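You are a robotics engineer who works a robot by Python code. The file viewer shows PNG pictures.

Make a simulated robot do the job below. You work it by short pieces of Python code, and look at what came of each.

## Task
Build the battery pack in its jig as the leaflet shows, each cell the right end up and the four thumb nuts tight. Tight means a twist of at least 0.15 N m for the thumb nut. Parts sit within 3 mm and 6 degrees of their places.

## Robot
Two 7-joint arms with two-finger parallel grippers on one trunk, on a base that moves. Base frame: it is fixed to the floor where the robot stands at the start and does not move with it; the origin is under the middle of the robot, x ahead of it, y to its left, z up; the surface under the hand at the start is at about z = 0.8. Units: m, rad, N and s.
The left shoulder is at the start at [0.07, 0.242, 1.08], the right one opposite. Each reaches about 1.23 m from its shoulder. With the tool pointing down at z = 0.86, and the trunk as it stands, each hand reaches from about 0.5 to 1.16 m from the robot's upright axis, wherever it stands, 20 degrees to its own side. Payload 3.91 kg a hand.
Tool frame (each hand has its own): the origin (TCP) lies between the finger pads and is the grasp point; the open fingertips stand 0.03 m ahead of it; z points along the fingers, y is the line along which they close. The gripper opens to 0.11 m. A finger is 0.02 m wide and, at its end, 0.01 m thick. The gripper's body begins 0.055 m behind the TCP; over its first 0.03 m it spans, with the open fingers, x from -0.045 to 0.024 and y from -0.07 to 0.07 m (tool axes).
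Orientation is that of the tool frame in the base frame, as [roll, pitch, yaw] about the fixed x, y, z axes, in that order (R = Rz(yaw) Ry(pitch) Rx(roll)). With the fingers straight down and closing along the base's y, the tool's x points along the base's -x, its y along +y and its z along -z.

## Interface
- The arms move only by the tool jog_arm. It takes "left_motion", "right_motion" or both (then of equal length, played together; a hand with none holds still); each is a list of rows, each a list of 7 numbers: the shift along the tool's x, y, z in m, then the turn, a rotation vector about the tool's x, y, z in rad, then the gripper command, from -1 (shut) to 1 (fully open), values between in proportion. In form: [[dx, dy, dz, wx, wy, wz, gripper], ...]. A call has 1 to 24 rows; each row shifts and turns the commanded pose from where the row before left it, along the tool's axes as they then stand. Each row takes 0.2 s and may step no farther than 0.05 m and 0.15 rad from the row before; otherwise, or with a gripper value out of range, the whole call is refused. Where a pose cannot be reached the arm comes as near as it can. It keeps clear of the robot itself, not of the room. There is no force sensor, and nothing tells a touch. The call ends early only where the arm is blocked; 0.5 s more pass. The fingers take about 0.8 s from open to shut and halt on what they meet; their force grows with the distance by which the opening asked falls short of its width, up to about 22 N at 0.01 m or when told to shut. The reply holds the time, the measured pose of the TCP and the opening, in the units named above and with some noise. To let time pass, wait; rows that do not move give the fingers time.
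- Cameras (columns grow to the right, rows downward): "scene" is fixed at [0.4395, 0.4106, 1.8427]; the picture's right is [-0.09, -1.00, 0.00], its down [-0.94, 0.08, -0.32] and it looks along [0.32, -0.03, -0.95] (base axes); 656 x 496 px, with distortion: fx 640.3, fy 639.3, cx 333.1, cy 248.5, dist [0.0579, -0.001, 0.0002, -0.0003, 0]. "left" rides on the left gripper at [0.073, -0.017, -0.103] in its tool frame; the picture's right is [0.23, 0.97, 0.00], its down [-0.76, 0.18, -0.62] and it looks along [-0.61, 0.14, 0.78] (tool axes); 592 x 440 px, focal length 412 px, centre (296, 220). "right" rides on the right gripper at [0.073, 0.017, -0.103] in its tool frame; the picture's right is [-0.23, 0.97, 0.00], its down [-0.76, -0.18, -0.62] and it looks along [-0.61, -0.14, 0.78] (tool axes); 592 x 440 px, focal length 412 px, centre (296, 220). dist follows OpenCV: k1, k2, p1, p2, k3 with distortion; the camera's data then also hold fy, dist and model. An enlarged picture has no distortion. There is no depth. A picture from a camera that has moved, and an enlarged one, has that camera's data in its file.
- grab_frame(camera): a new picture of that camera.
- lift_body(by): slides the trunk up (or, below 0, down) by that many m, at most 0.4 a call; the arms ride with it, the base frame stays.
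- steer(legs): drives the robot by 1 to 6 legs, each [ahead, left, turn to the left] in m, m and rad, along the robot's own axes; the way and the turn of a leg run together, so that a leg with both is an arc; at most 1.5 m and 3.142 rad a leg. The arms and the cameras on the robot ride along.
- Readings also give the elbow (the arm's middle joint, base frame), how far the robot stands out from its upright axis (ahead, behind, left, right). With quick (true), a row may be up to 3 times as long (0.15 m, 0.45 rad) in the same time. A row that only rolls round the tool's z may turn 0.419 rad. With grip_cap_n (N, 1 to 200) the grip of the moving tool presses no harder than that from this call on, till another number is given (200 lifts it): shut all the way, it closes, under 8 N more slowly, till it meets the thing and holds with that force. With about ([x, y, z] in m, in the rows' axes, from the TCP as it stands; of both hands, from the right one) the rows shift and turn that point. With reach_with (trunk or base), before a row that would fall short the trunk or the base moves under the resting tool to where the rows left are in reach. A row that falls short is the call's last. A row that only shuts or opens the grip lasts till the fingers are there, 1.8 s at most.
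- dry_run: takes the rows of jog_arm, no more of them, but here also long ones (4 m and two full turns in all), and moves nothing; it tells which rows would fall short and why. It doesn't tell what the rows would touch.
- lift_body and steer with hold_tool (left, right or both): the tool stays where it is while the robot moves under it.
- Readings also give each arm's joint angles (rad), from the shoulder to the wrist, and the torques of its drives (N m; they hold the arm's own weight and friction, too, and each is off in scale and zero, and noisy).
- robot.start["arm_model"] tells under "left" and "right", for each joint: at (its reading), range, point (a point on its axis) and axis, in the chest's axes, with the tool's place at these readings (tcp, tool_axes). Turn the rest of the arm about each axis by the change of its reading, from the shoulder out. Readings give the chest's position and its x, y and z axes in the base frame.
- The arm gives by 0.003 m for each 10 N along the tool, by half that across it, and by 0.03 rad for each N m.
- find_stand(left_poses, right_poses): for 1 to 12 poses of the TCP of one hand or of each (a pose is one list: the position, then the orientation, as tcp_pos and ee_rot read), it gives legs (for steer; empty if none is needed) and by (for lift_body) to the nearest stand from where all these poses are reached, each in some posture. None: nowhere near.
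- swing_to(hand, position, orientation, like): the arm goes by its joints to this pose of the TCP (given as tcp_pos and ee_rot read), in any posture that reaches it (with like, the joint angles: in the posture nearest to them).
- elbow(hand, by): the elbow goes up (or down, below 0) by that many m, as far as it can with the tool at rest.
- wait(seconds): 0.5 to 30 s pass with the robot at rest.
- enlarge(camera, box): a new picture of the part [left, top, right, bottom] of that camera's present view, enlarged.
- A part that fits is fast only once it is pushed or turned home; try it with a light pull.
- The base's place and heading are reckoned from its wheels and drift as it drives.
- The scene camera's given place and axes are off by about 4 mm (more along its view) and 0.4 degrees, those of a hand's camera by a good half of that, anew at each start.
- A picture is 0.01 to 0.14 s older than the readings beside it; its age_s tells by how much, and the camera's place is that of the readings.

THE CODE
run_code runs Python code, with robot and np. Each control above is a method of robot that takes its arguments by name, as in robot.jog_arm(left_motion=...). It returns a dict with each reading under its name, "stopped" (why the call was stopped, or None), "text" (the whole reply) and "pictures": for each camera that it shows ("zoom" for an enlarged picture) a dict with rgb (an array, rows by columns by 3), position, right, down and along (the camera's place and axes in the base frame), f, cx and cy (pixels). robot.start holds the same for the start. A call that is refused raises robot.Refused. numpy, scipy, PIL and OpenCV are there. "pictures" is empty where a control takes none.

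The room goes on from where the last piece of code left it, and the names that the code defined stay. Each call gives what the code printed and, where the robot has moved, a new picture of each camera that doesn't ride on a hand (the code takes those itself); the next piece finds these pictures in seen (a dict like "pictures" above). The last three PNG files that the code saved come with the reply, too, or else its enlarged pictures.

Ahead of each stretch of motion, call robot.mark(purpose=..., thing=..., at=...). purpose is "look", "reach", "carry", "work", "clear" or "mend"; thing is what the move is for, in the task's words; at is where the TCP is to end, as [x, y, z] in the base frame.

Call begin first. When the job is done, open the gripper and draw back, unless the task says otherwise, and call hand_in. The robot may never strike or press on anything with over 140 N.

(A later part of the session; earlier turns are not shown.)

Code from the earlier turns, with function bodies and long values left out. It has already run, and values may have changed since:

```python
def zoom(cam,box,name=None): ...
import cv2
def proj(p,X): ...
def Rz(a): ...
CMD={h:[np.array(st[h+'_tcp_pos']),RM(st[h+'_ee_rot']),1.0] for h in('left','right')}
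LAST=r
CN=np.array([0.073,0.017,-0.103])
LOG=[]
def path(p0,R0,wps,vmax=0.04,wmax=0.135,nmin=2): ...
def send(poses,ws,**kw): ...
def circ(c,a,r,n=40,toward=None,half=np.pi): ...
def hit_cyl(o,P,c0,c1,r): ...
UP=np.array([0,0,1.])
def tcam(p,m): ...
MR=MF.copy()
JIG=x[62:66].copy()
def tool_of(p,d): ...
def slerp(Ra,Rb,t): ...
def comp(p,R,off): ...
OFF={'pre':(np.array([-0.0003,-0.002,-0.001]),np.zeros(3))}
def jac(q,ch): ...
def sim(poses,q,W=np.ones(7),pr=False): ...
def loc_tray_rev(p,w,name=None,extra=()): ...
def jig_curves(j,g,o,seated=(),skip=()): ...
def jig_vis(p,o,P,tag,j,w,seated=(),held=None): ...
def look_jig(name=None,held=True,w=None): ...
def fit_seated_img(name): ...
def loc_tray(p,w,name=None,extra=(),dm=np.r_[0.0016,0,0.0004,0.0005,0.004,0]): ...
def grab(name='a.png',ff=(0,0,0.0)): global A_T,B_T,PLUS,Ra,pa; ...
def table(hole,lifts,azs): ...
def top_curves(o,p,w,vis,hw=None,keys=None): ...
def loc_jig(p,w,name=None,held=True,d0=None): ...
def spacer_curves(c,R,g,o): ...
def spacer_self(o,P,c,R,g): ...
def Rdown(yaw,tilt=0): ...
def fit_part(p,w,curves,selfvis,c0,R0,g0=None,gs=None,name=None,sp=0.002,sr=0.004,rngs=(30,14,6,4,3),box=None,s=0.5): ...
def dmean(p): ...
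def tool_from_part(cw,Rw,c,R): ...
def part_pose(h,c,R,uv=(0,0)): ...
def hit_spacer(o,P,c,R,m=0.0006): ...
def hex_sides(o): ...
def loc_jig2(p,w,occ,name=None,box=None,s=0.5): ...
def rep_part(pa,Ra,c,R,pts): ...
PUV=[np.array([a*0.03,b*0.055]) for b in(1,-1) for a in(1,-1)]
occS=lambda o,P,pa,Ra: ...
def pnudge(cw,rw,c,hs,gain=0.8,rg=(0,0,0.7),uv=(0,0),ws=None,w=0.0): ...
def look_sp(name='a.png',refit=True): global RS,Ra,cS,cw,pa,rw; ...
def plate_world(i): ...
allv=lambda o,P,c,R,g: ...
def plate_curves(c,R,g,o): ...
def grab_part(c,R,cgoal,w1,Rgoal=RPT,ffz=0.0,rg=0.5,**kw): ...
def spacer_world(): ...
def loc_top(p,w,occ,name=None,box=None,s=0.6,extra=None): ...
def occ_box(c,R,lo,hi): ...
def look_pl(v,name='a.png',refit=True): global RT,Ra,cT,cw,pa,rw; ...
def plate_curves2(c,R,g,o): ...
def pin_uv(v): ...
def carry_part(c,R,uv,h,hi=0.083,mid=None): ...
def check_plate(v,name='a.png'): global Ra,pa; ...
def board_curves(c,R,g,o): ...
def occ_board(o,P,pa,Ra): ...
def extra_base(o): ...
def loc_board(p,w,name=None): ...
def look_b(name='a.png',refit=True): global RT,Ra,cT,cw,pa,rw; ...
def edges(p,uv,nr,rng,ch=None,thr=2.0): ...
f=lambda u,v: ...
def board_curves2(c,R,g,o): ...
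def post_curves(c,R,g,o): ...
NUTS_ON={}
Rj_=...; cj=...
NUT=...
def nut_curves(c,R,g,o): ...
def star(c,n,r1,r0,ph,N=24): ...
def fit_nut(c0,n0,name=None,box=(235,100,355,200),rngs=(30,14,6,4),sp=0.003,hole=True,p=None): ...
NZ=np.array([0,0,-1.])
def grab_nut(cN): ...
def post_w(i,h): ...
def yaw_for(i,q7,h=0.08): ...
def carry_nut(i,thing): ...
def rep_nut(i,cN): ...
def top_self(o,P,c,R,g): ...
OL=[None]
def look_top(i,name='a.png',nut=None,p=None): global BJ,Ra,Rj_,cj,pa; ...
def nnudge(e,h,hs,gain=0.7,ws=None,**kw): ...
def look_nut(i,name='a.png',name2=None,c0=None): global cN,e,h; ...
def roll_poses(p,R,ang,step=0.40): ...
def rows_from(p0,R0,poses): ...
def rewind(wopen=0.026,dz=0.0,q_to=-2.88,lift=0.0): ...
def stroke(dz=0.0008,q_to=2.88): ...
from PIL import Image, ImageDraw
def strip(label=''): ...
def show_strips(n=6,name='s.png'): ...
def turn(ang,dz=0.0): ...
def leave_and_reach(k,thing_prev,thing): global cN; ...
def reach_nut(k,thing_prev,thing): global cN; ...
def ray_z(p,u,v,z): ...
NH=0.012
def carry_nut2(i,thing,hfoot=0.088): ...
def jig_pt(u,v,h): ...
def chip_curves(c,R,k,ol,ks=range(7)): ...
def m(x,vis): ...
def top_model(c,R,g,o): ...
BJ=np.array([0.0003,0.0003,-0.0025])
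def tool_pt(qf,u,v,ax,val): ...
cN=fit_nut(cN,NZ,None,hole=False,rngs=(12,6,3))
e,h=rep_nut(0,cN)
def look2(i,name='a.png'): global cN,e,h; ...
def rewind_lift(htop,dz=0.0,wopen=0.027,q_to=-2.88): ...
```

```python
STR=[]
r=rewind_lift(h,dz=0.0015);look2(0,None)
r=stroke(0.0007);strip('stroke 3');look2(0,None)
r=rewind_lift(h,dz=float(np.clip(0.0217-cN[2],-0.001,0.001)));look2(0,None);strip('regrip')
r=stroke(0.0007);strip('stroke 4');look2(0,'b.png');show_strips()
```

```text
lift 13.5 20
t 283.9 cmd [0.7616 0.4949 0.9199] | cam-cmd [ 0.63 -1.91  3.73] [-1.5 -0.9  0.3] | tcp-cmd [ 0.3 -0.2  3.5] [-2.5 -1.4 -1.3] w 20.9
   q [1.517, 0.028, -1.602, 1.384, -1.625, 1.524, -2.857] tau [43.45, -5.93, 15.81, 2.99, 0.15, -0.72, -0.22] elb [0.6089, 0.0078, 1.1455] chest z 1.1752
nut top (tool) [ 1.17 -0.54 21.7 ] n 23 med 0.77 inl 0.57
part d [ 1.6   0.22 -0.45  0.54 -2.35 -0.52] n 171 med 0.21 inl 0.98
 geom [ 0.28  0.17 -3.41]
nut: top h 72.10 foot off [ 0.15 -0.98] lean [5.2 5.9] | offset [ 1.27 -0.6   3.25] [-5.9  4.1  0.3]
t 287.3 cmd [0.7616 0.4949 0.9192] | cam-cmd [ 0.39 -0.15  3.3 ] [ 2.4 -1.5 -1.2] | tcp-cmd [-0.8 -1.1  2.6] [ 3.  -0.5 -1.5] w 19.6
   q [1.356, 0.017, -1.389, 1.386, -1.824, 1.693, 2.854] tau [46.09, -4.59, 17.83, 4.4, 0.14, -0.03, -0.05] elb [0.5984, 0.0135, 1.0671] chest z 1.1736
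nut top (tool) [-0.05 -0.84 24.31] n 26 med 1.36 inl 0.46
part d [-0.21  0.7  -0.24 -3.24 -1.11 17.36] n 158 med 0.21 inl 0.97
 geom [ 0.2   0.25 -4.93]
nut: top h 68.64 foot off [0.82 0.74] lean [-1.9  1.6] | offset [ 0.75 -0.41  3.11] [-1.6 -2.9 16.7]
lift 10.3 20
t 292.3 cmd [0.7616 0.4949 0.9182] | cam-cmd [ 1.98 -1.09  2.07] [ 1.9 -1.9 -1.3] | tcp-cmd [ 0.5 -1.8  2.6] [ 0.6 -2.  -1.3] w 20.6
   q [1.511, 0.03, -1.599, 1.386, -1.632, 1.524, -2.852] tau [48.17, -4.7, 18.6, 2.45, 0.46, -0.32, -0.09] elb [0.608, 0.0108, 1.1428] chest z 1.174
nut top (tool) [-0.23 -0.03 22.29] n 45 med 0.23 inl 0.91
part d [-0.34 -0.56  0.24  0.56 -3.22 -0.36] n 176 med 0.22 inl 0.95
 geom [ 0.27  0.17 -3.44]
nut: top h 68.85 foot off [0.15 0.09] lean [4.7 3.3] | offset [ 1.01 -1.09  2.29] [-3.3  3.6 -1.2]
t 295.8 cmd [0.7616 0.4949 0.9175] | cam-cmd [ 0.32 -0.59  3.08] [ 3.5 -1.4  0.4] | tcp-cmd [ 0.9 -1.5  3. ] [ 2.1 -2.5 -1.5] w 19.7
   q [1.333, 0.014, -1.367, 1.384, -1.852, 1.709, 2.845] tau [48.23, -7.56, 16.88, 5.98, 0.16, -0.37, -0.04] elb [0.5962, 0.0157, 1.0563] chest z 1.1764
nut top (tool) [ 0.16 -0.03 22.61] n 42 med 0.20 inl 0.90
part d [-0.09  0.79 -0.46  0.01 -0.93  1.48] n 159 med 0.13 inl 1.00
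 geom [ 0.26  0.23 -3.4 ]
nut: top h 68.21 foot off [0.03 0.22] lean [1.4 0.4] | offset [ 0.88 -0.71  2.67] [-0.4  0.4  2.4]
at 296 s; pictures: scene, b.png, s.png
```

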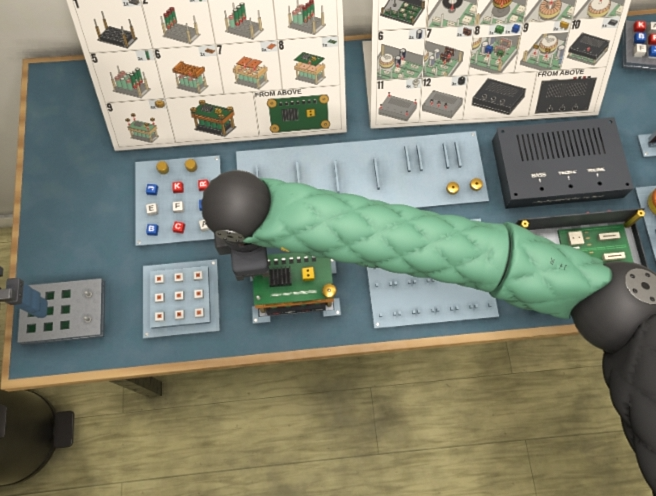

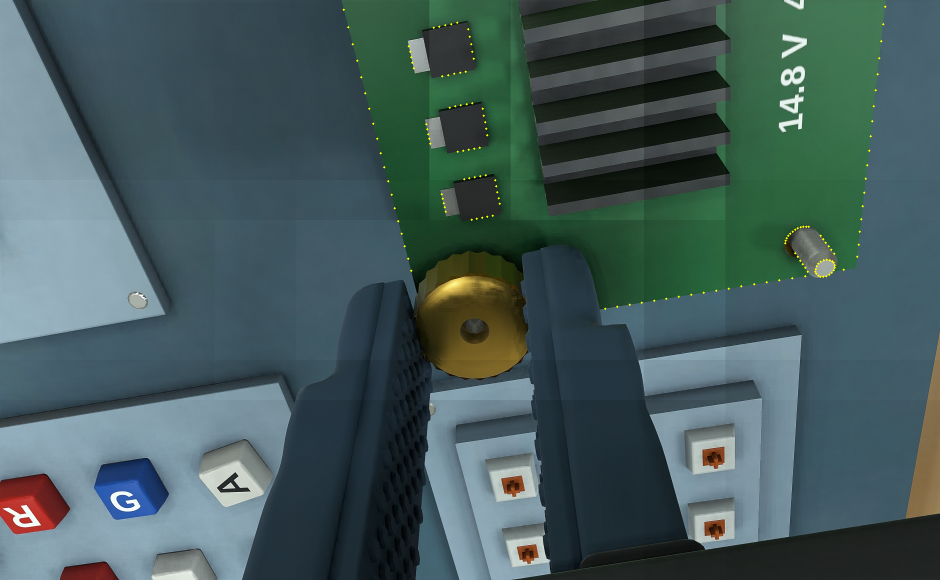

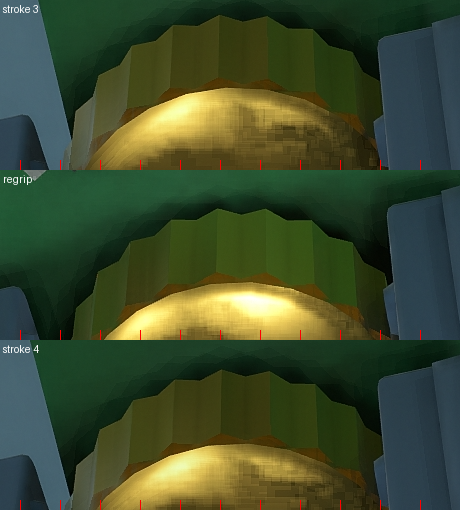

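```python
STR=[]
r=rewind_lift(h,dz=-0.0008);look2(0,None);strip('regrip')
r=turn(4.35,0.0004);strip('+4.35');look2(0,'b.png');show_strips()
```

```text
lift 12.5 20
t 301.1 cmd [0.7616 0.4949 0.9167] | cam-cmd [ 0.67 -0.37  3.44] [-1.  -0.4 -3.9] | tcp-cmd [0.9 0.1 3.3] [-2.5 -1.4 -5.3] w 20.6
   q [1.51, 0.028, -1.593, 1.382, -1.635, 1.529, -2.845] tau [46.11, -4.6, 17.36, 1.49, 0.13, -0.47, 0.14] elb [0.6074, 0.0096, 1.1381] chest z 1.1738
nut top (tool) [ 0.4  -0.03 22.1 ] n 42 med 0.17 inl 0.93
part d [ 0.32  0.93 -0.4   0.   -2.16  2.1 ] n 174 med 0.24 inl 0.98
 geom [ 0.27  0.16 -3.51]
nut: top h 68.26 foot off [0.1  0.02] lean [5.2 5.4] | offset [ 1.29 -0.54  3.01] [-5.5  4.1 -1.3]
t 303.9 cmd [0.7616 0.4949 0.9163] | cam-cmd [ 1.57 -1.4   3.44] [ 0.4 -8.1 -0.1] | tcp-cmd [ 0.9 -0.4  3.5] [ 0.5 -8.2 -0.5] w 19.6
   q [1.389, 0.024, -1.442, 1.388, -1.787, 1.649, 1.487] tau [47.66, -6.97, 18.66, 6.86, 0.76, -0.17, 0.1] elb [0.6011, 0.0101, 1.0816] chest z 1.1735
nut top (tool) [ 0.09 -0.04 22.3 ] n 44 med 0.31 inl 0.89
part d [ 0.77  0.1   0.14 -4.83  0.31 10.49] n 162 med 0.28 inl 0.83
 geom [  0.42   0.52 -11.03]
nut: top h 68.44 foot off [0.43 0.08] lean [-8.5 -4.7] | offset [ 0.9  -1.21  3.8 ] [ 4.8 -9.5 10.9]
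at 304 s; pictures: scene, b.png, s.png
```

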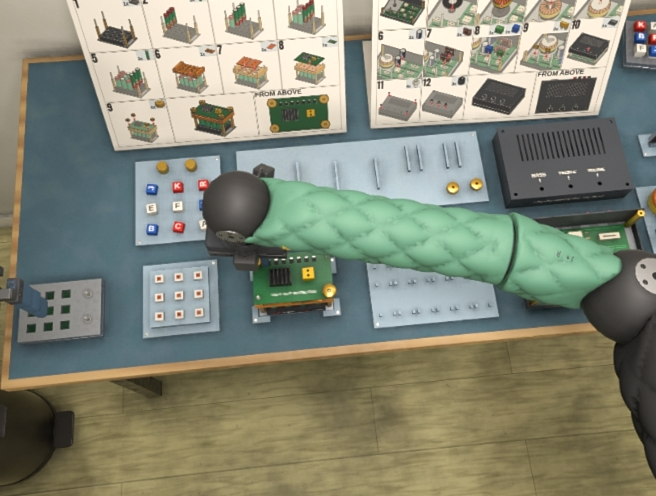

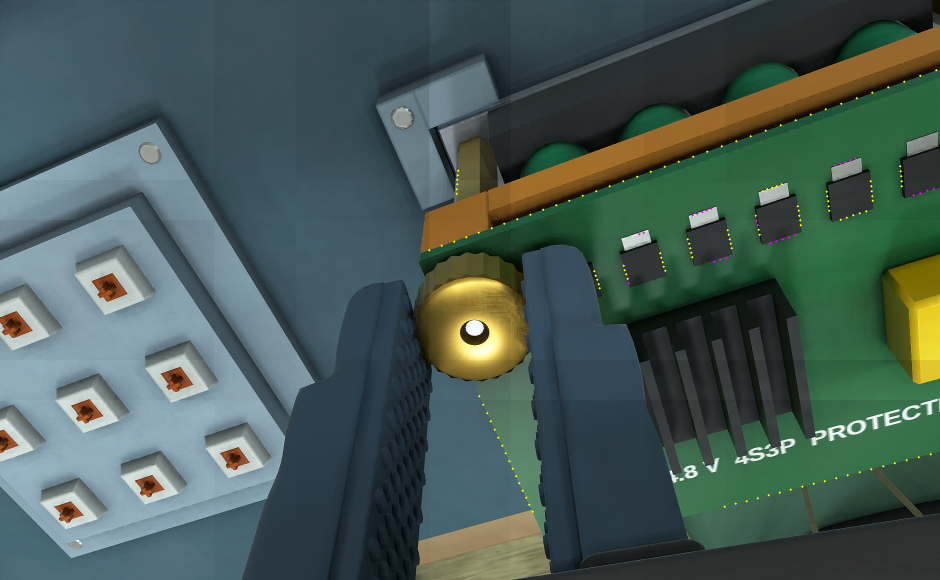

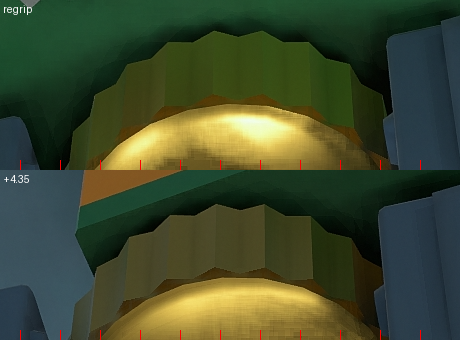

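```python
r=turn(1.18,0.0);strip('+1.18');look2(0,'b.png');show_strips()
```

```text
t 305.1 cmd [0.7616 0.4949 0.9163] | cam-cmd [ 0.71 -1.58  4.12] [-1.3 -3.1  0.8] | tcp-cmd [ 1.  -0.2  3.5] [-5.  -1.6  1.5] w 20.0
   q [1.326, 0.012, -1.358, 1.384, -1.864, 1.719, 2.648] tau [45.81, -8.04, 18.84, 9.35, 0.9, -0.42, 0.06] elb [0.5971, 0.0192, 1.0523] chest z 1.1755
nut top (tool) [ 0.37 -0.02 22.14] n 39 med 0.25 inl 0.90
part d [ 0.93  0.66 -0.57 -1.18  0.21  8.32] n 129 med 0.69 inl 0.67
 geom [ 0.19  0.64 -7.84]
nut: top h 68.43 foot off [ 0.25 -0.01] lean [-1.9  3.7] | offset [ 0.92 -0.63  3.63] [-3.7 -2.9  9.7]
at 305 s; pictures: scene, b.png, s.png
```

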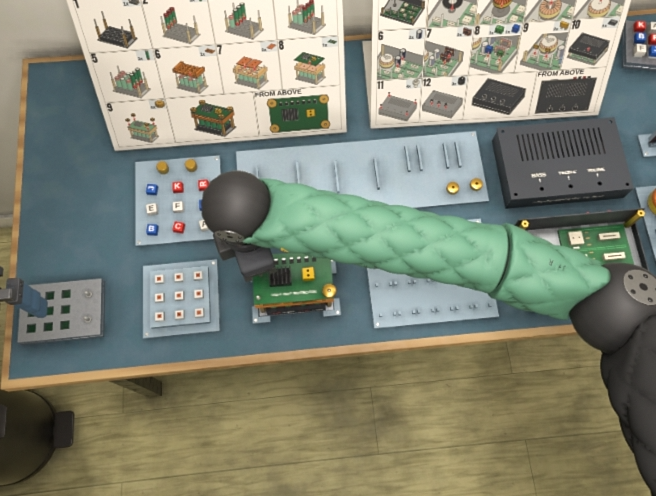

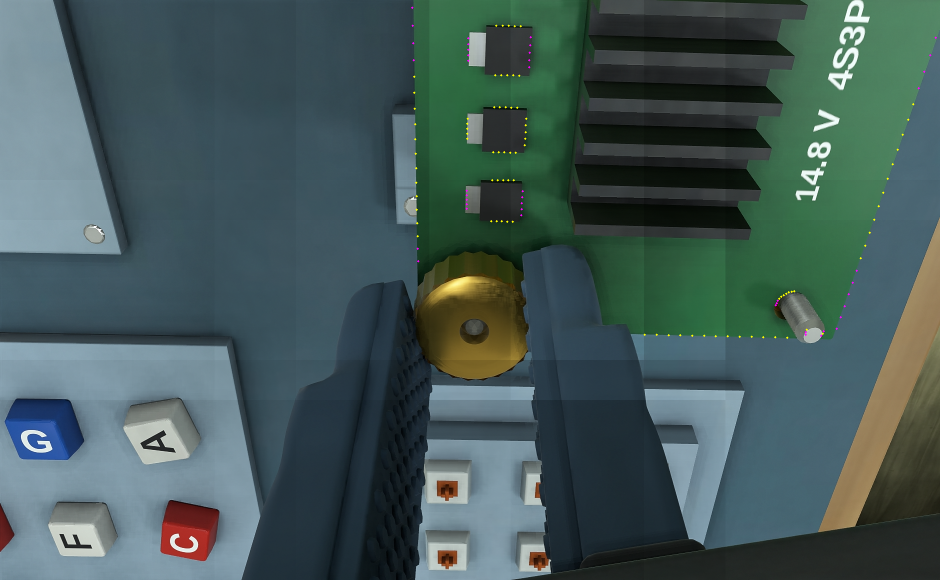

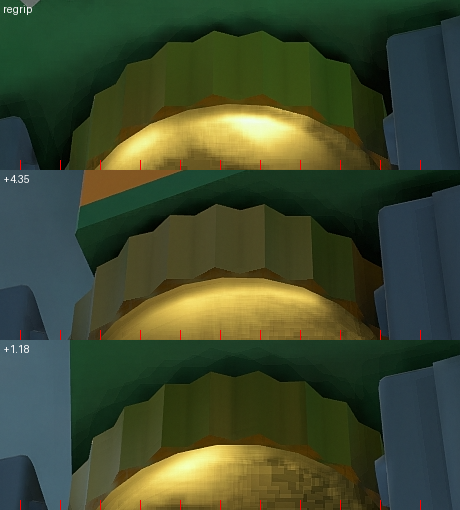

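```python
def look_free(i,p,name=None,nut=None,sr=0.01):
    w=LAST['right_grip_width'];pa,Ra=tool_of(p,dmean(p));c0=Ra.T@(JIG[:3]-pa);R0=Ra.T@Rz(JIG[3]);OL[0]=R0.T@(CN-c0)
    def sv(o,P,c,R,g):
        v=top_self(o,P,c,R,g)
        if nut is not None: v&=~hit_cyl(o,P,nut+0.001*NZ,nut-0.010*NZ,0.012)&~hit_cyl(o,P,nut,nut-0.0135*NZ,0.0068)
        return v
    off=np.r_[PUV[i],0.06];cpost=c0+R0@off
    c,R,g=fit_part(p,w,lambda c,R,g,o:top_model(c-R@off,R,g,o),lambda o,P,c,R,g:sv(o,P,c-R@off,R,g),cpost,R0,BJ,[0.0002,0.0002,0.003],name,sp=0.002,sr=sr,rngs=(30,24,16,8,4,3),s=0.5)
    Rw=Ra@R;print(' pack yaw in base %.1f mrad'%(1000*np.arctan2(Rw[1,0],Rw[0,0])),'post at',np.round((pa+Ra@c)*1000,1),'nut h %.2f'%(1000*(R.T@(nut-c))[2]+60) if nut is not None else '')
look_free(0,look_top.p,'a.png',cN)
zoom('scene',(235,235,355,325),'s.png')
```

```text
part d [ 1.08  0.38 -0.72 -0.53 -2.76 19.23] n 158 med 0.26 inl 0.92
 geom [ 0.24  0.16 -5.28]
 pack yaw in base -9.5 mrad post at [762.3 492.6 890.1] nut h 68.28
at 305 s; pictures: a.png, s.png
```

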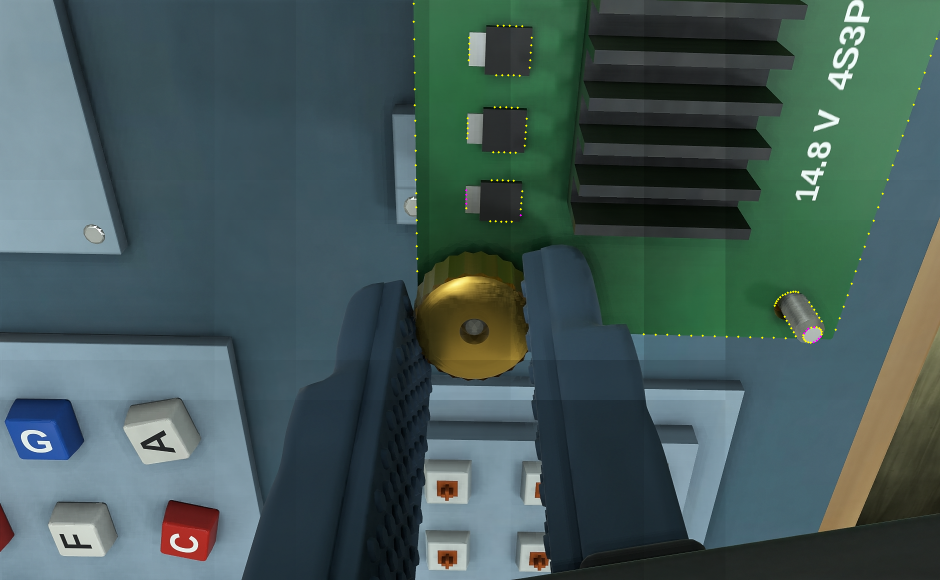

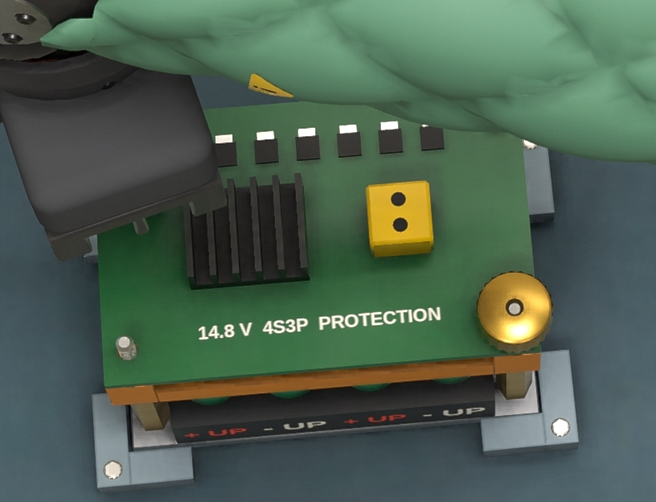

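```python
print(LAST["right joints allow a turn about the tool's z of"])
r=turn(0.30,0.0);strip('+0.30');show_strips()
```

```text
[0.349, -5.585]
t 305.9 cmd [0.7616 0.4949 0.9163] | cam-cmd [ 1.08 -2.34  2.75] [ 3.9 -8.1  1.4] | tcp-cmd [ 0.6 -0.4  3.6] [ 2.6 -8.7  1.5] w 20.0
   q [1.309, 0.01, -1.335, 1.391, -1.888, 1.731, 2.943] tau [45.36, -9.54, 17.85, 8.15, 1.26, -0.08, -0.06] elb [0.5927, 0.0182, 1.046] chest z 1.1755
at 306 s; pictures: scene, s.png
```

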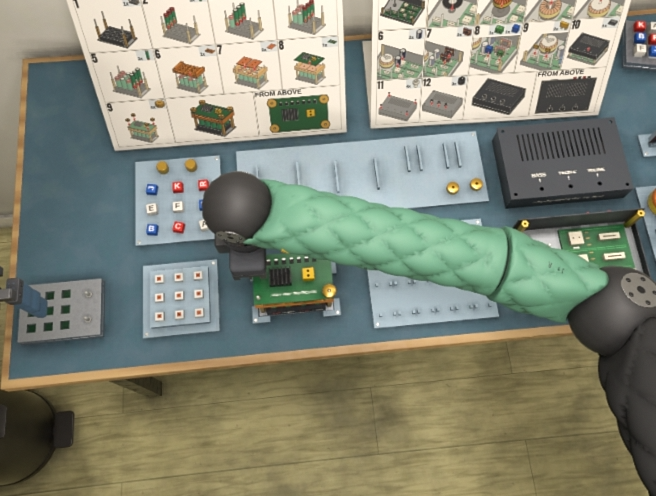

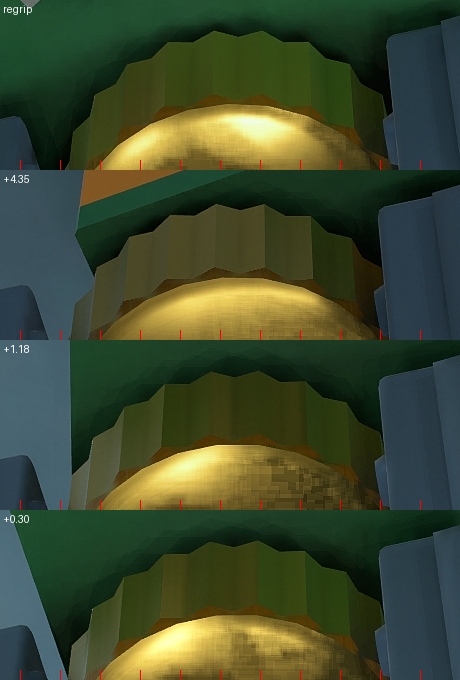

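```python
def tau7(n=10):
    global LAST
    T=[];W=[]
    for _ in range(n):
        r=robot.wait(seconds=0.5);T.append(r['right_joint torques'][6]);W.append(r['right_grip_width'])
    LAST=r;T=np.array(T);print('tau7',T,'mean %.3f +- %.3f'%(T.mean(),0.115/np.sqrt(n)),'w',np.round(np.array(W)*1000,1));return T
T=tau7(10);strip('after wait');show_strips(3)
t7=np.array([l['tau'][6] for l in LOG[:108]]);print('free baseline',t7.mean(),t7.std())
```

```text
tau7 [ 0.11 -0.04  0.02  0.18  0.08 -0.06  0.09 -0.16  0.    0.09] mean 0.031 +- 0.036 w [20. 20. 20. 20. 20. 20. 20. 20. 20. 20.]
free baseline -0.06953703703703705 0.11439360461322143
at 311 s; pictures: scene, s.png
```

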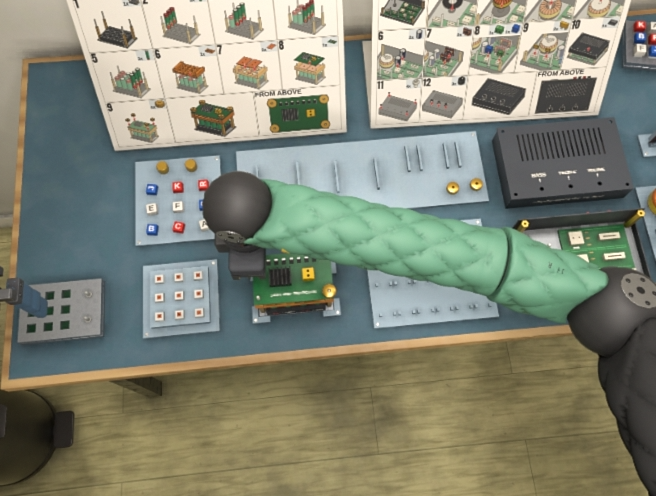

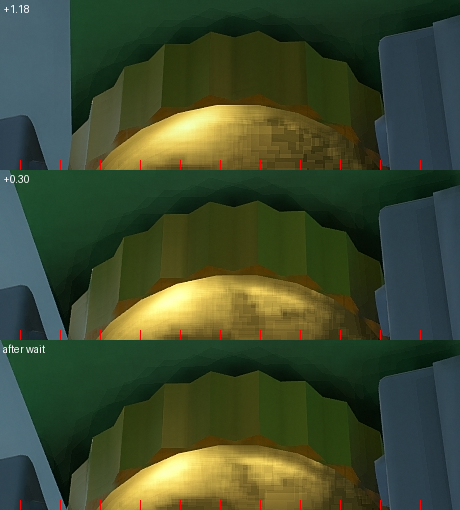

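```python
STR=[]
cN=np.array([0.0003,0,0.0221])
r=rewind_lift(0.0683,dz=-0.001,q_to=LAST['right_joint angles'][6]-5.557);strip('regrip')
cN=fit_nut(np.array([0,0,0.0215]),NZ,None,hole=False,rngs=(16,8,4,3))
r=turn(0.95,0.0001);strip('+0.95');T=tau7(6);show_strips()
```

```text
lift 12.9 19
t 315.7 cmd [0.7616 0.4949 0.9153] | cam-cmd [-0.27 -1.81  4.24] [-2.1 -2.6  0.6] | tcp-cmd [ 0.1 -1.1  4.3] [-0.4 -2.8  1.7] w 19.9
   q [1.497, 0.03, -1.578, 1.386, -1.649, 1.543, -2.576] tau [45.45, -5.87, 17.9, 4.21, 1.11, -0.27, 0.22] elb [0.6091, 0.009, 1.1308] chest z 1.1713
nut top (tool) [-0.42 -0.02 21.6 ] n 45 med 0.19 inl 0.91
t 316.9 cmd [0.7616 0.4949 0.9152] | cam-cmd [ 0.33 -1.3   5.59] [ 0.8 -2.3 -2. ] | tcp-cmd [-1.4  0.   4.1] [-1.4  0.2 -1.5] w 20.9
   q [1.485, 0.03, -1.56, 1.388, -1.663, 1.557, -1.623] tau [48.92, -2.11, 18.83, 2.67, 0.16, 0.13, -0.19] elb [0.6062, 0.0062, 1.1271] chest z 1.1713
tau7 [ 0.17  0.08 -0.03  0.08 -0.12 -0.11] mean 0.012 +- 0.047 w [20.9 20.9 20.9 20.9 20.9 20.9]
at 320 s; pictures: scene, s.png
```

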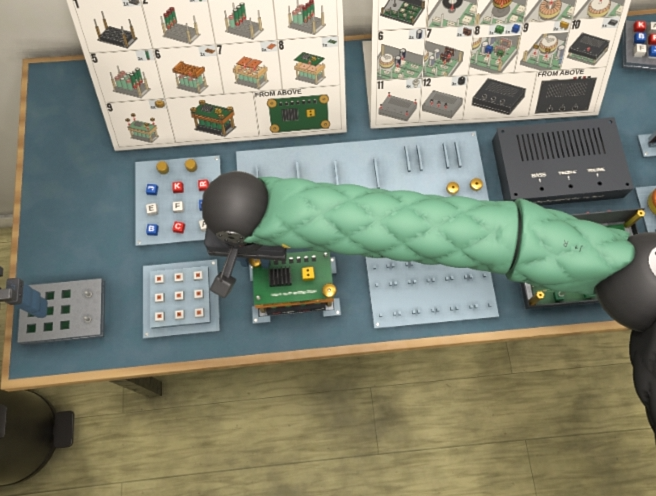

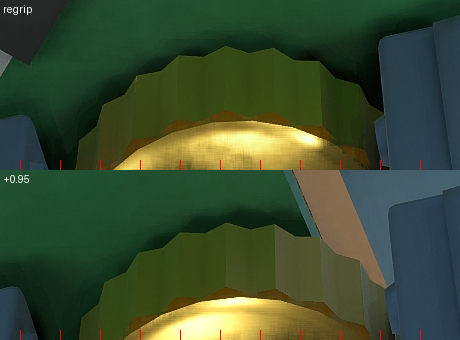

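```python
NUTS_ON[0]=0.0683
ps_=zoom('scene',(380,130,510,230),'s.png')
def find_nuts(ps_):
    im=ps_['rgb'].astype(int);m=((im[...,0]-im[...,2])>70)&(im[...,0]>im[...,1])
    n,lab,st,ce=cv2.connectedComponentsWithStats(m.astype(np.uint8));return [(np.round(ce[i],1),st[i,4],np.round(ray_z(ps_,*ce[i],0.817),4)) for i in range(1,n) if st[i,4]>1200]
print(find_nuts(ps_))
p0,R0,_=CMD['right']
Rg=Rdown(np.radians(25)); pg=NUT[3]+0.0218*UP; pp,Rp=comp(pg+0.02*UP,Rg,OFF['td'])
p1=p0+0.028*UP
pm=p1+(pp-p1)*0.55;pm[2]=0.94
ps=path(p1,R0,[(pm,slerp(R0,Rp,0.65)),(pp+0.02*UP,Rp),(pp,Rp)])
S=sim(ps,LAST['right_joint angles'])
for (p,R),s in zip(ps,S): print(np.round(p,3),np.round(s[0],2))
```

```text
[(array([486.1, 268.2]), np.int32(2287), array([0.8831, 0.1199, 0.817 ])), (array([368.5, 287.2]), np.int32(2405), array([0.8795, 0.1619, 0.817 ]))]
[0.767 0.48  0.943] [ 1.51  0.05 -1.54  1.4  -1.63  1.59 -1.67]
[0.779 0.449 0.943] [ 1.51  0.1  -1.54  1.42 -1.63  1.58 -1.77]
[0.793 0.413 0.943] [ 1.51  0.16 -1.54  1.45 -1.63  1.58 -1.88]
[0.807 0.376 0.942] [ 1.51  0.21 -1.54  1.46 -1.63  1.58 -1.99]
[0.821 0.34  0.941] [ 1.51  0.27 -1.54  1.47 -1.63  1.58 -2.1 ]
[0.835 0.304 0.94 ] [ 1.51  0.32 -1.54  1.48 -1.62  1.58 -2.21]
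[0.849 0.267 0.936] [ 1.51  0.36 -1.54  1.48 -1.63  1.57 -2.31]
[0.862 0.231 0.929] [ 1.5   0.41 -1.55  1.47 -1.63  1.56 -2.41]
[0.876 0.196 0.918] [ 1.5   0.45 -1.55  1.46 -1.63  1.55 -2.51]
[0.888 0.163 0.902] [ 1.48  0.48 -1.56  1.44 -1.64  1.53 -2.6 ]
[0.894 0.148 0.875] [ 1.46  0.49 -1.57  1.42 -1.66  1.5  -2.65]
[0.894 0.148 0.859] [ 1.44  0.49 -1.58  1.42 -1.67  1.49 -2.65]
at 320 s; pictures: s.png
```

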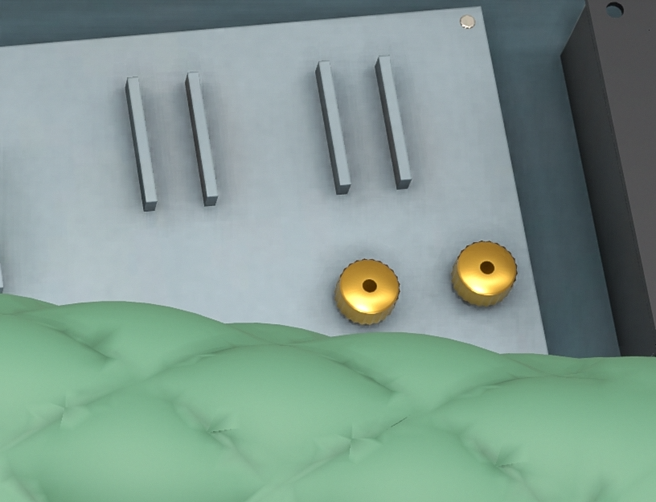

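```python
NUT[3]=np.array([0.8937,0.1485,0.8195]);NUT[4]=np.array([0.8971,0.1062,0.8195])
reach_nut(3,'second thumb nut','third thumb nut')
```

```text
t 321.4 cmd [0.7616 0.4949 0.9432] | cam-cmd [ 0.06 -1.53  4.48] [-0.6 -0.1 -3.2] | tcp-cmd [-0.8 -1.1  5.8] [-1.1  2.2 -2.5] w 28.6
   q [1.511, 0.03, -1.541, 1.389, -1.641, 1.581, -1.62] tau [48.4, -3.42, 19.88, 3.41, 0.25, -0.25, -0.21] elb [0.607, 0.0112, 1.1424] chest z 1.1713
t 324.2 cmd [0.8934 0.15   0.8593] | cam-cmd [-0.47 -0.5   3.23] [-4.6  0.4 -3.3] | tcp-cmd [-0.4 -1.1  3.5] [-5.9  0.7 -2.7] w 28.6
   q [1.436, 0.483, -1.588, 1.414, -1.682, 1.47, -2.642] tau [47.93, -1.26, 20.12, 4.35, 0.28, -0.58, -0.07] elb [0.5582, -0.2322, 1.1153] chest z 1.1807
nut top (tool) [ 1.89 -0.84 44.09] n 84 med 0.17 inl 0.99
at 324 s; pictures: scene, a.png
```

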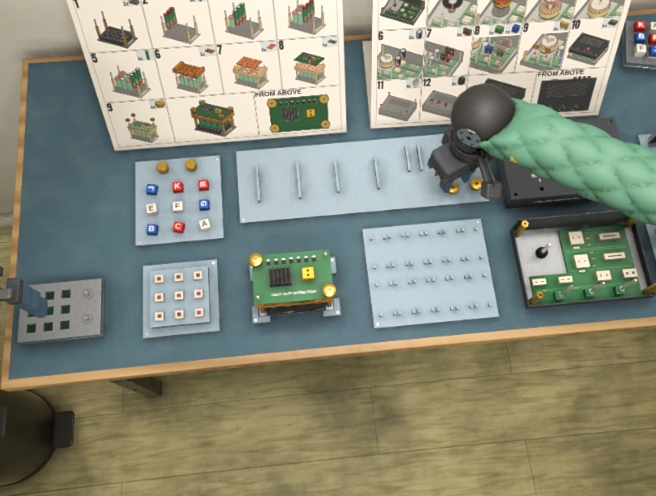

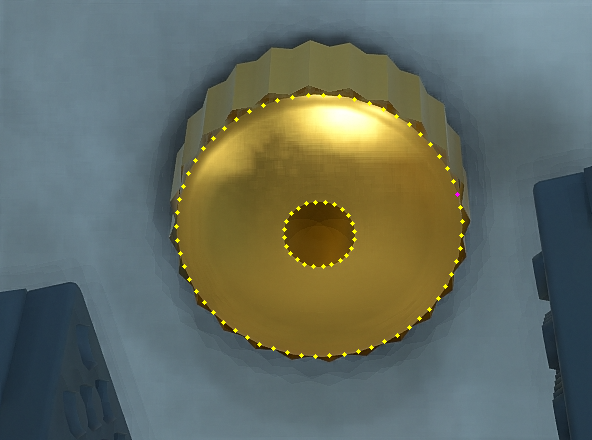

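```python
r=grab_nut(cN)
cN=fit_nut(np.array([0,0,0.0215]),NZ,'z0.png');STR=[];strip('picked')
print(np.degrees(yaw_for(1,-2.95)))
assert 0.019<LAST['right_grip_width']<0.0215 and abs(cN[0])<0.001 and fit_nut.inf['inl']>0.8
OFF['td']=(np.array([0.0008,-0.0013,0.0025]),np.array([0.,-0.001,-0.001]))
def carry_nut2(i,thing,hfoot=0.088,q7=-2.88):
    y=yaw_for(i,q7);p0,R0,_=CMD['right'];Rt=Rdown(y);pt,Rt=comp(post_w(i,hfoot+NH)-Rt@cN,Rt,OFF['td'])
    top=pt+max(0.006,0.091-hfoot)*UP;d=top-p0;d[2]=0;L=np.linalg.norm(d);d/=L;pm=p0+d*L*0.35;pm[2]=top[2]
    ps=path(p0,R0,[(p0+0.025*UP,R0),(pm,slerp(R0,Rt,0.45)),(top-0.010*d,Rt),(pt,Rt)],vmax=0.04);print('yaw',np.degrees(y),[np.round((p+R@cN-NH*UP)*1000).astype(int).tolist() for p,R in ps])
    robot.mark(purpose='carry',thing=thing,at=[float(v) for v in post_w(i,0.0715+0.0216)])
    return send(ps,[0.0]*len(ps))
r=carry_nut2(1,'third thumb nut',hfoot=0.073,q7=-2.95)
look_nut(1,'a.png')
```

```text
t 325.5 cmd [0.892  0.1484 0.8372] | cam-cmd [ 1.43 -1.13  3.7 ] [ 4.4 -0.2 -0.8] | tcp-cmd [ 0.5 -1.5  3. ] [ 1.9 -1.2 -1.7] w 19.6
   q [1.414, 0.485, -1.593, 1.407, -1.696, 1.443, -2.648] tau [49.89, -2.2, 21.2, 2.97, 0.6, -0.2, -0.12] elb [0.5554, -0.2323, 1.1039] chest z 1.1807
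nut top (tool) [-0.5  -0.11 21.23] n 68 med 0.13 inl 0.88
73.30100957235854
yaw 73.30100957235854 [[892, 149, 819], [889, 154, 849], [877, 177, 876], [862, 204, 896], [845, 235, 911], [827, 267, 918], [809, 300, 918], [791, 332, 918], [773, 365, 918], [755, 398, 918], [737, 431, 918], [719, 463, 918], [704, 489, 914], [702, 494, 900]]
t 328.8 cmd [0.7014 0.4941 0.9331] | cam-cmd [-0.85 -2.71  3.79] [ 7.1 -0.8  1. ] | tcp-cmd [-1.1 -1.3  3.3] [4.6 0.3 2.3] w 19.6
   q [1.501, 0.061, -1.576, 1.545, -1.649, 1.548, -2.941] tau [47.16, -4.16, 21.14, 2.77, 0.01, -0.33, 0.09] elb [0.6054, -0.0055, 1.1445] chest z 1.1801
nut top (tool) [-0.59 -0.04 21.39] n 68 med 0.15 inl 0.88
part d [ 0.16  0.32  0.18 -1.13 -1.94  3.08] n 125 med 0.17 inl 0.98
 geom [ 0.27  0.3  -2.36]
nut: top h 86.31 foot off [-1.78 -1.13] lean [ 2.5 -2. ] | offset [-0.84 -2.62  3.97] [2.  1.5 4.6]
at 329 s; pictures: scene, z0.png, a.png
```

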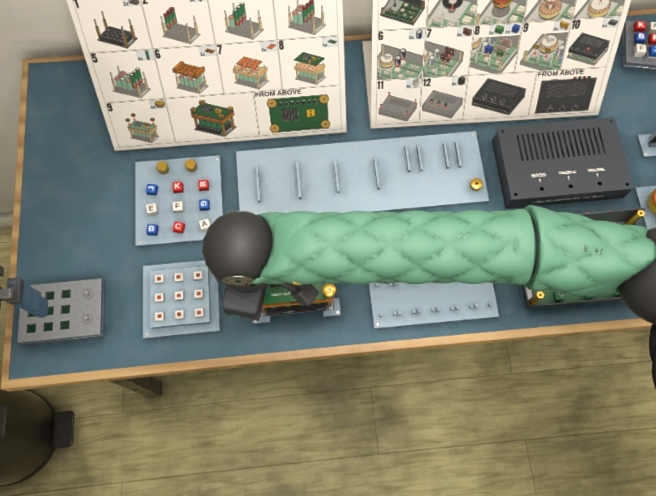

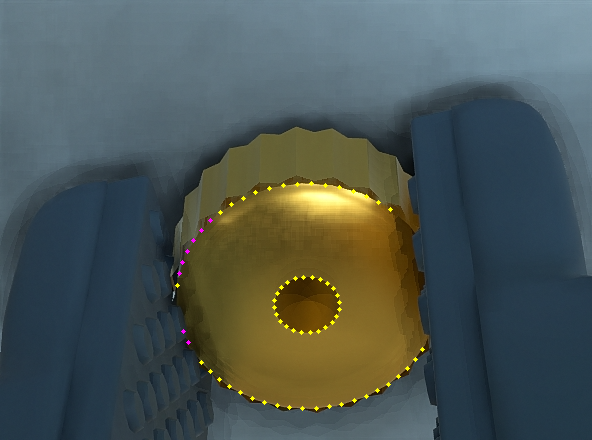

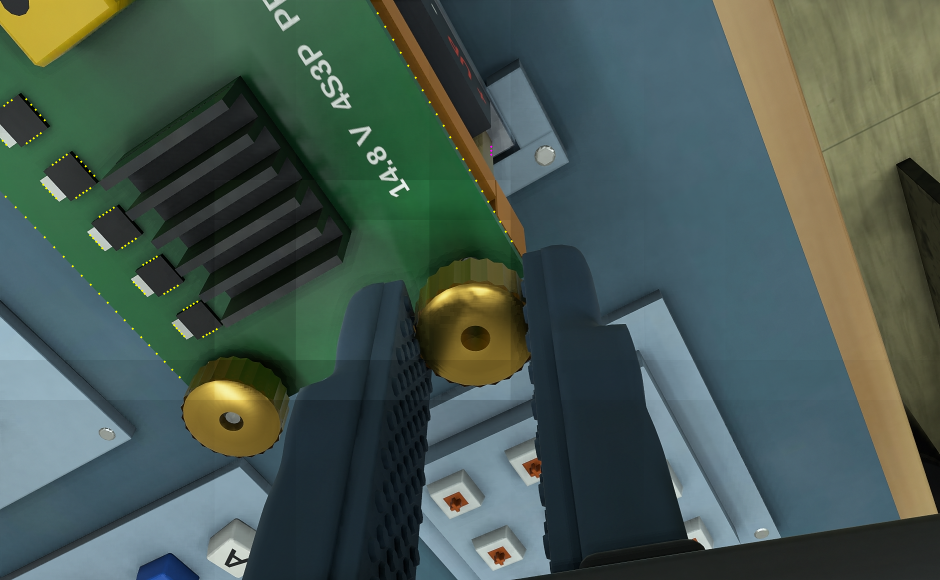

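```python
r=nnudge(e,h,[0.083,0.0805],gain=0.8)
look_nut(1,'a.png')
```

```text
t 329.4 cmd [0.7028 0.495  0.9273] | cam-cmd [ 0.13 -2.24  3.27] [ 5.6 -2.8 -0.3] | tcp-cmd [ 0.8 -1.5  3.4] [ 4.  -1.6  2.2] w 19.6
   q [1.496, 0.059, -1.581, 1.538, -1.653, 1.543, -2.946] tau [45.94, -2.18, 20.76, 4.57, 0.36, -0.42, -0.07] elb [0.6039, -0.0071, 1.1399] chest z 1.1801
nut top (tool) [-0.56 -0.04 21.35] n 67 med 0.16 inl 0.87
part d [ 1.01 -0.36  1.19 -1.32 -1.74  3.31] n 118 med 0.19 inl 0.98
 geom [ 0.27  0.3  -2.95]
nut: top h 81.04 foot off [0.28 1.16] lean [ 0.3 -0.7] | offset [-0.28 -1.16  4.47] [ 0.7 -0.7  3.5]
at 329 s; pictures: scene, a.png
```

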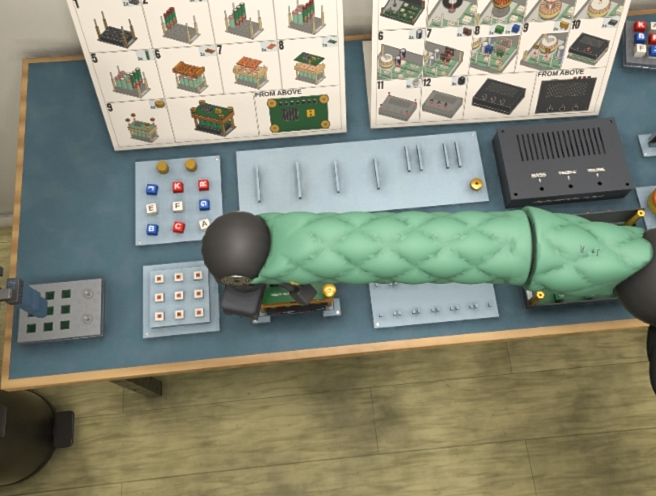

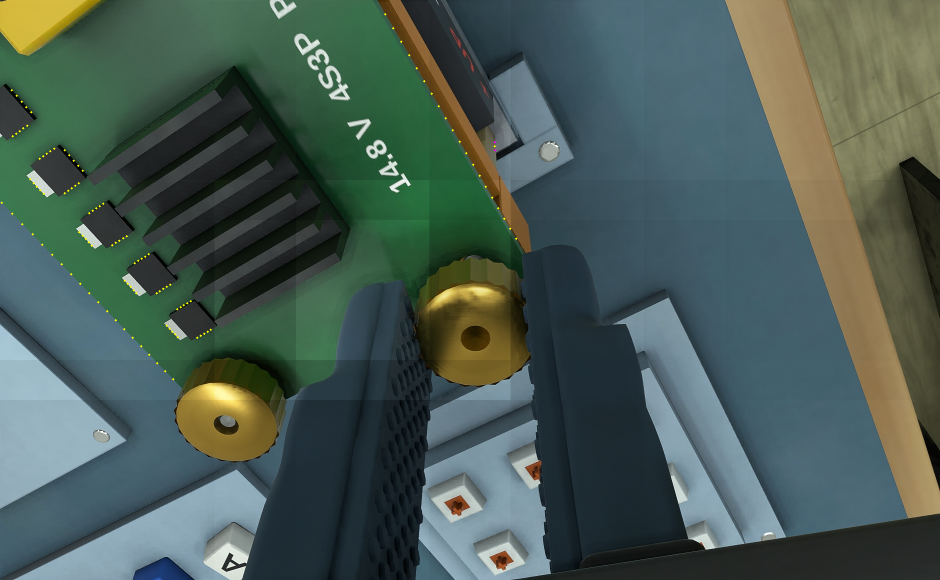

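```python
pz=zoom('right',(255,105,335,165));qz=tcam(pz,MR);im=pz['rgb'].copy()
def draw(im,qz,P,col):
    for u in proj(qz,P): cv2.circle(im,(int(round(u[0])),int(round(u[1]))),1,col,-1)
n=Rj_[:,2]
draw(im,qz,circ(cj+Rj_@np.r_[PUV[1],0.056],n,0.00245,40)[0],(255,0,0))
draw(im,qz,circ(cj+Rj_@np.r_[PUV[1]+BJ[:2],0.056],n,0.0029,40)[0],(0,255,255))
Image.fromarray(im).save('a.png')
```

```text
at 329 s; pictures: a.png
```

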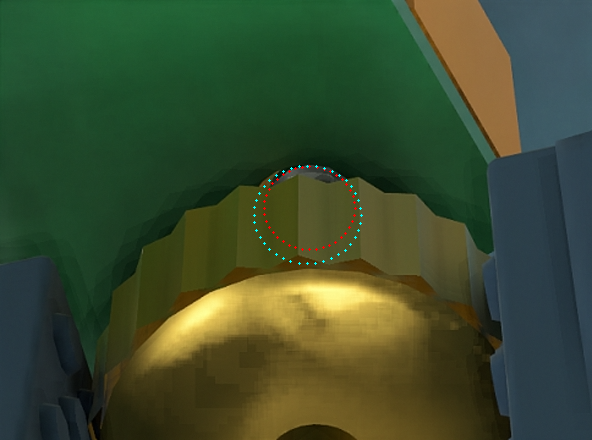

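```python
r=nnudge(e,h,[0.0803,0.0785,0.0765],gain=0.65)
look_nut(1,'a.png')
```

```text
t 330.4 cmd [0.7026 0.4942 0.9227] | cam-cmd [-0.52 -2.87  4.61] [ 4.  -2.8  1.5] | tcp-cmd [ 0.5 -2.5  3.6] [ 4.  -1.6  2.2] w 19.6
   q [1.492, 0.059, -1.585, 1.538, -1.658, 1.538, -2.946] tau [45.85, -2.34, 20.51, 2.66, 0.37, -0.37, -0.14] elb [0.6068, -0.0071, 1.1412] chest z 1.1801
nut top (tool) [-0.51 -0.03 21.26] n 64 med 0.14 inl 0.91
part d [ 1.63  0.2  -0.33 -0.54 -1.26  2.31] n 114 med 0.17 inl 0.97
 geom [ 0.25  0.3  -1.96]
nut: top h 76.40 foot off [0.15 0.09] lean [0.9 0.2] | offset [-0.19 -1.4   4.29] [-0.2 -0.1  4.3]
at 330 s; pictures: scene, a.png
```

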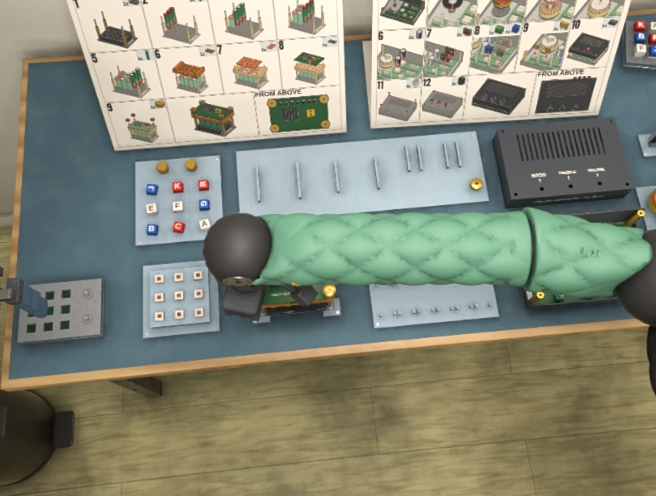

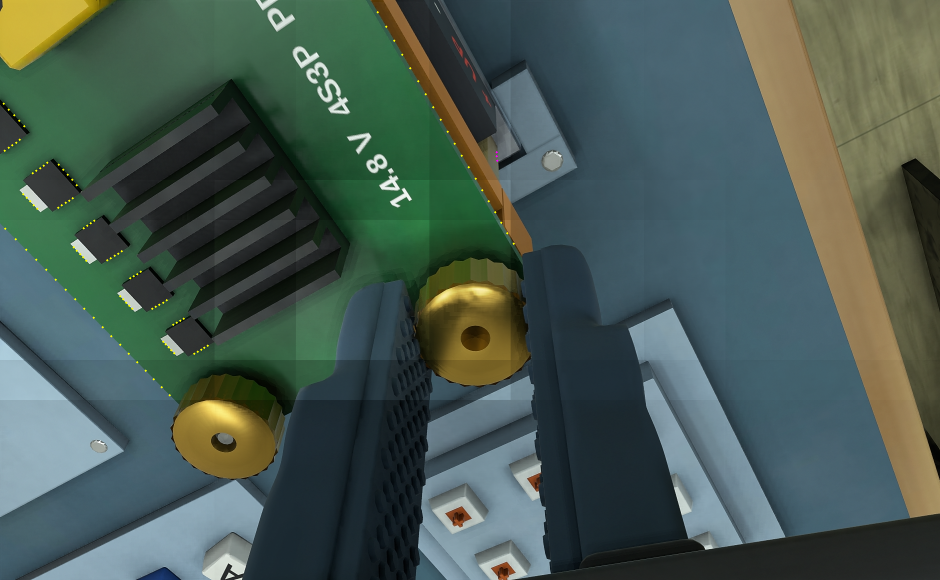

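```python
pc,Rc_,w=CMD['right'];d=Rc_@np.array([cN[0],cN[1],0])*0.8-0.6*(Rz(JIG[3])@np.r_[e,0])
robot.mark(purpose='work',thing='third thumb nut',at=[float(v) for v in post_w(1,0.068+0.022)])
ps=[(pc+d*f+(x-h)*UP,Rc_) for x,f in [(0.0735,0.3),(0.0712,0.7),(0.0706,1)]]
rp=roll_poses(ps[-1][0],Rc_,np.radians(315));n=len(rp)
ps+=[(p-0.0007*UP*(k+1)/n,R) for k,(p,R) in enumerate(rp)]
r=send(ps,[0.0]*len(ps));strip('stroke 1')
def fit_nut_r():
    best=None;pz=zoom('right',[235,100,355,200])
    import io,contextlib
    for z in(0.020,0.0215,0.023,0.0245):
        with contextlib.redirect_stdout(io.StringIO()): c=fit_nut(np.array([0,0,z]),NZ,None,hole=False,rngs=(8,5,3),p=pz)
        s=fit_nut.inf['n']*fit_nut.inf['inl']
        if best is None or s>best[0]: best=(s,c,fit_nut.inf['med'])
    print('nut top (tool)',np.round(best[1]*1000,2),'score %.0f med %.2f'%(best[0],best[2]));return best[1]
def look2(i,name='a.png'):
    global cN,e,h
    cN=fit_nut_r();look_top(i,name,nut=cN);e,h=rep_nut(i,cN)
look2(1);show_strips()
```

```text
t 334.5 cmd [0.7026 0.4945 0.9162] | cam-cmd [ 0.27 -3.24  6.05] [-2.2  0.2 -0.8] | tcp-cmd [-0.7 -0.9  5.2] [-2.5 -0.5  0.9] w 19.5
   q [1.281, 0.033, -1.347, 1.529, -1.883, 1.759, 2.505] tau [43.31, -6.72, 17.89, 6.13, 0.35, -0.33, 0.04] elb [0.5869, 0.0081, 1.0348] chest z 1.1806
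nut top (tool) [-0.37  0.01 20.99] score 42 med 0.26
part d [ 2.03  0.74 -1.17 -0.58 -0.04  3.13] n 74 med 0.26 inl 0.93
 geom [ 0.13  0.24 -4.7 ]
nut: top h 70.88 foot off [-0.12  0.32] lean [1.3 4.5] | offset [-0.15 -1.2   4.99] [-4.5  0.2  2.9]
at 334 s; pictures: scene, a.png, s.png
```

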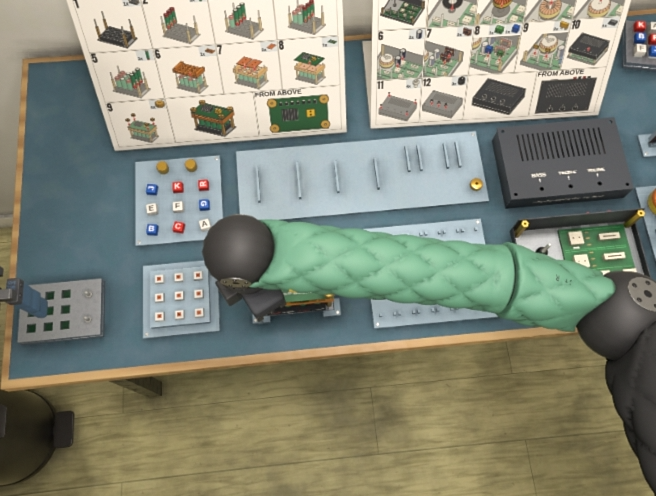

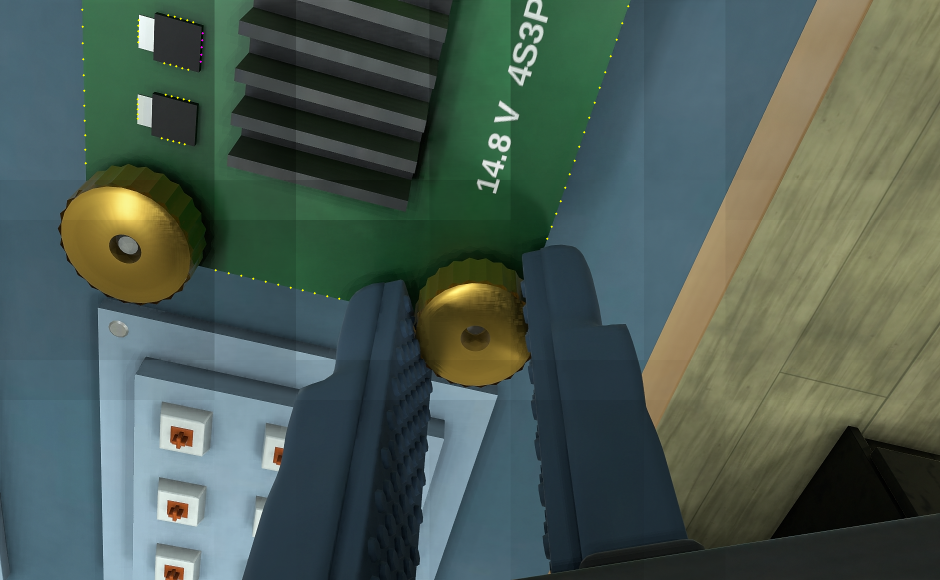

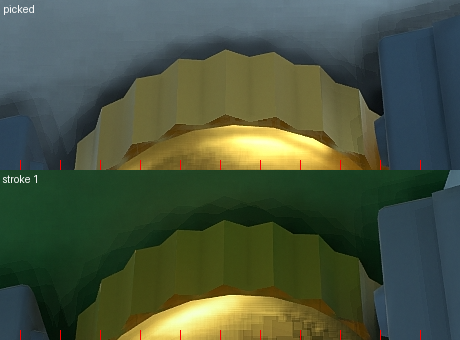

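```python
def rewind2(htop,ang=-np.radians(315),dz=0.0,wopen=0.027,lift=True):
    p0,R0,_=CMD['right'];s=-1;p1=p0+dz*UP;R1=R0@Rz(ang)
    if lift:
        L=0.0745-(htop-(0.0288-cN[2]));pu=p0+L*UP
        mid=ang-0.14*s;rp=roll_poses(pu,R0@Rz(0.14*s),mid,step=0.41)
        ps=[(p0,R0),(pu,R0@Rz(0.14*s))]+rp+[(p1+0.55*(pu-p1),R1),(p1,R1),(p1,R1)]
    else:
        rp=roll_poses(p0,R0,ang);n=len(rp);ps=[(p0,R0)]+[(p+dz*UP*(k+1)/n,R) for k,(p,R) in enumerate(rp)]+[(p1,R1)]
    return send(ps,[wopen]*(len(ps)-1)+[0.0])
STR=[]
r=rewind2(h,dz=0.001);strip('regrip');look2(1,'a.png')
r=turn(np.radians(315),0.0007);strip('stroke 2');look2(1,None);show_strips()
```

```text
t 339.1 cmd [0.7026 0.4945 0.9172] | cam-cmd [ 0.64 -1.75  5.04] [-2.3 -1.   1.7] | tcp-cmd [-0.3 -0.3  4.7] [-0.5  0.8  1.2] w 19.6
   q [1.494, 0.054, -1.595, 1.531, -1.655, 1.536, -2.948] tau [44.23, -3.63, 20.21, 2.1, 0.21, -0.37, 0.1] elb [0.6082, -0.004, 1.1395] chest z 1.1812
nut top (tool) [ 0.02 -0.02 22.3 ] score 35 med 0.23
part d [ 0.5  -0.78  0.26 -1.   -0.98  2.14] n 108 med 0.16 inl 0.96
 geom [ 0.25  0.3  -2.27]
nut: top h 70.88 foot off [-0.12  0.03] lean [2.2 6.4] | offset [-0.31 -1.08  5.3 ] [-6.4  1.2  4.4]
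t 342.5 cmd [0.7026 0.4945 0.9165] | cam-cmd [ 0.93 -1.13  4.89] [ 2.8 -0.7 -5.8] | tcp-cmd [-0.5 -0.8  5.5] [ 4.3 -0.5 -4.2] w 19.5
   q [1.267, 0.033, -1.328, 1.534, -1.899, 1.772, 2.506] tau [44.69, -5.17, 18.83, 7.78, 0.24, 0.41, -0.2] elb [0.5857, 0.0053, 1.026] chest z 1.1805
nut top (tool) [-0.17 -0.05 22.52] score 42 med 0.20
part d [ 1.26 -0.32  0.08 -0.45 -0.4   2.01] n 68 med 0.69 inl 0.72
 geom [ 0.15  0.39 -3.54]
nut: top h 69.76 foot off [0.14 1.27] lean [0.3 0. ] | offset [-0.07 -0.24  5.1 ] [-0.  -0.7 -3.3]
at 343 s; pictures: scene, a.png, s.png
```

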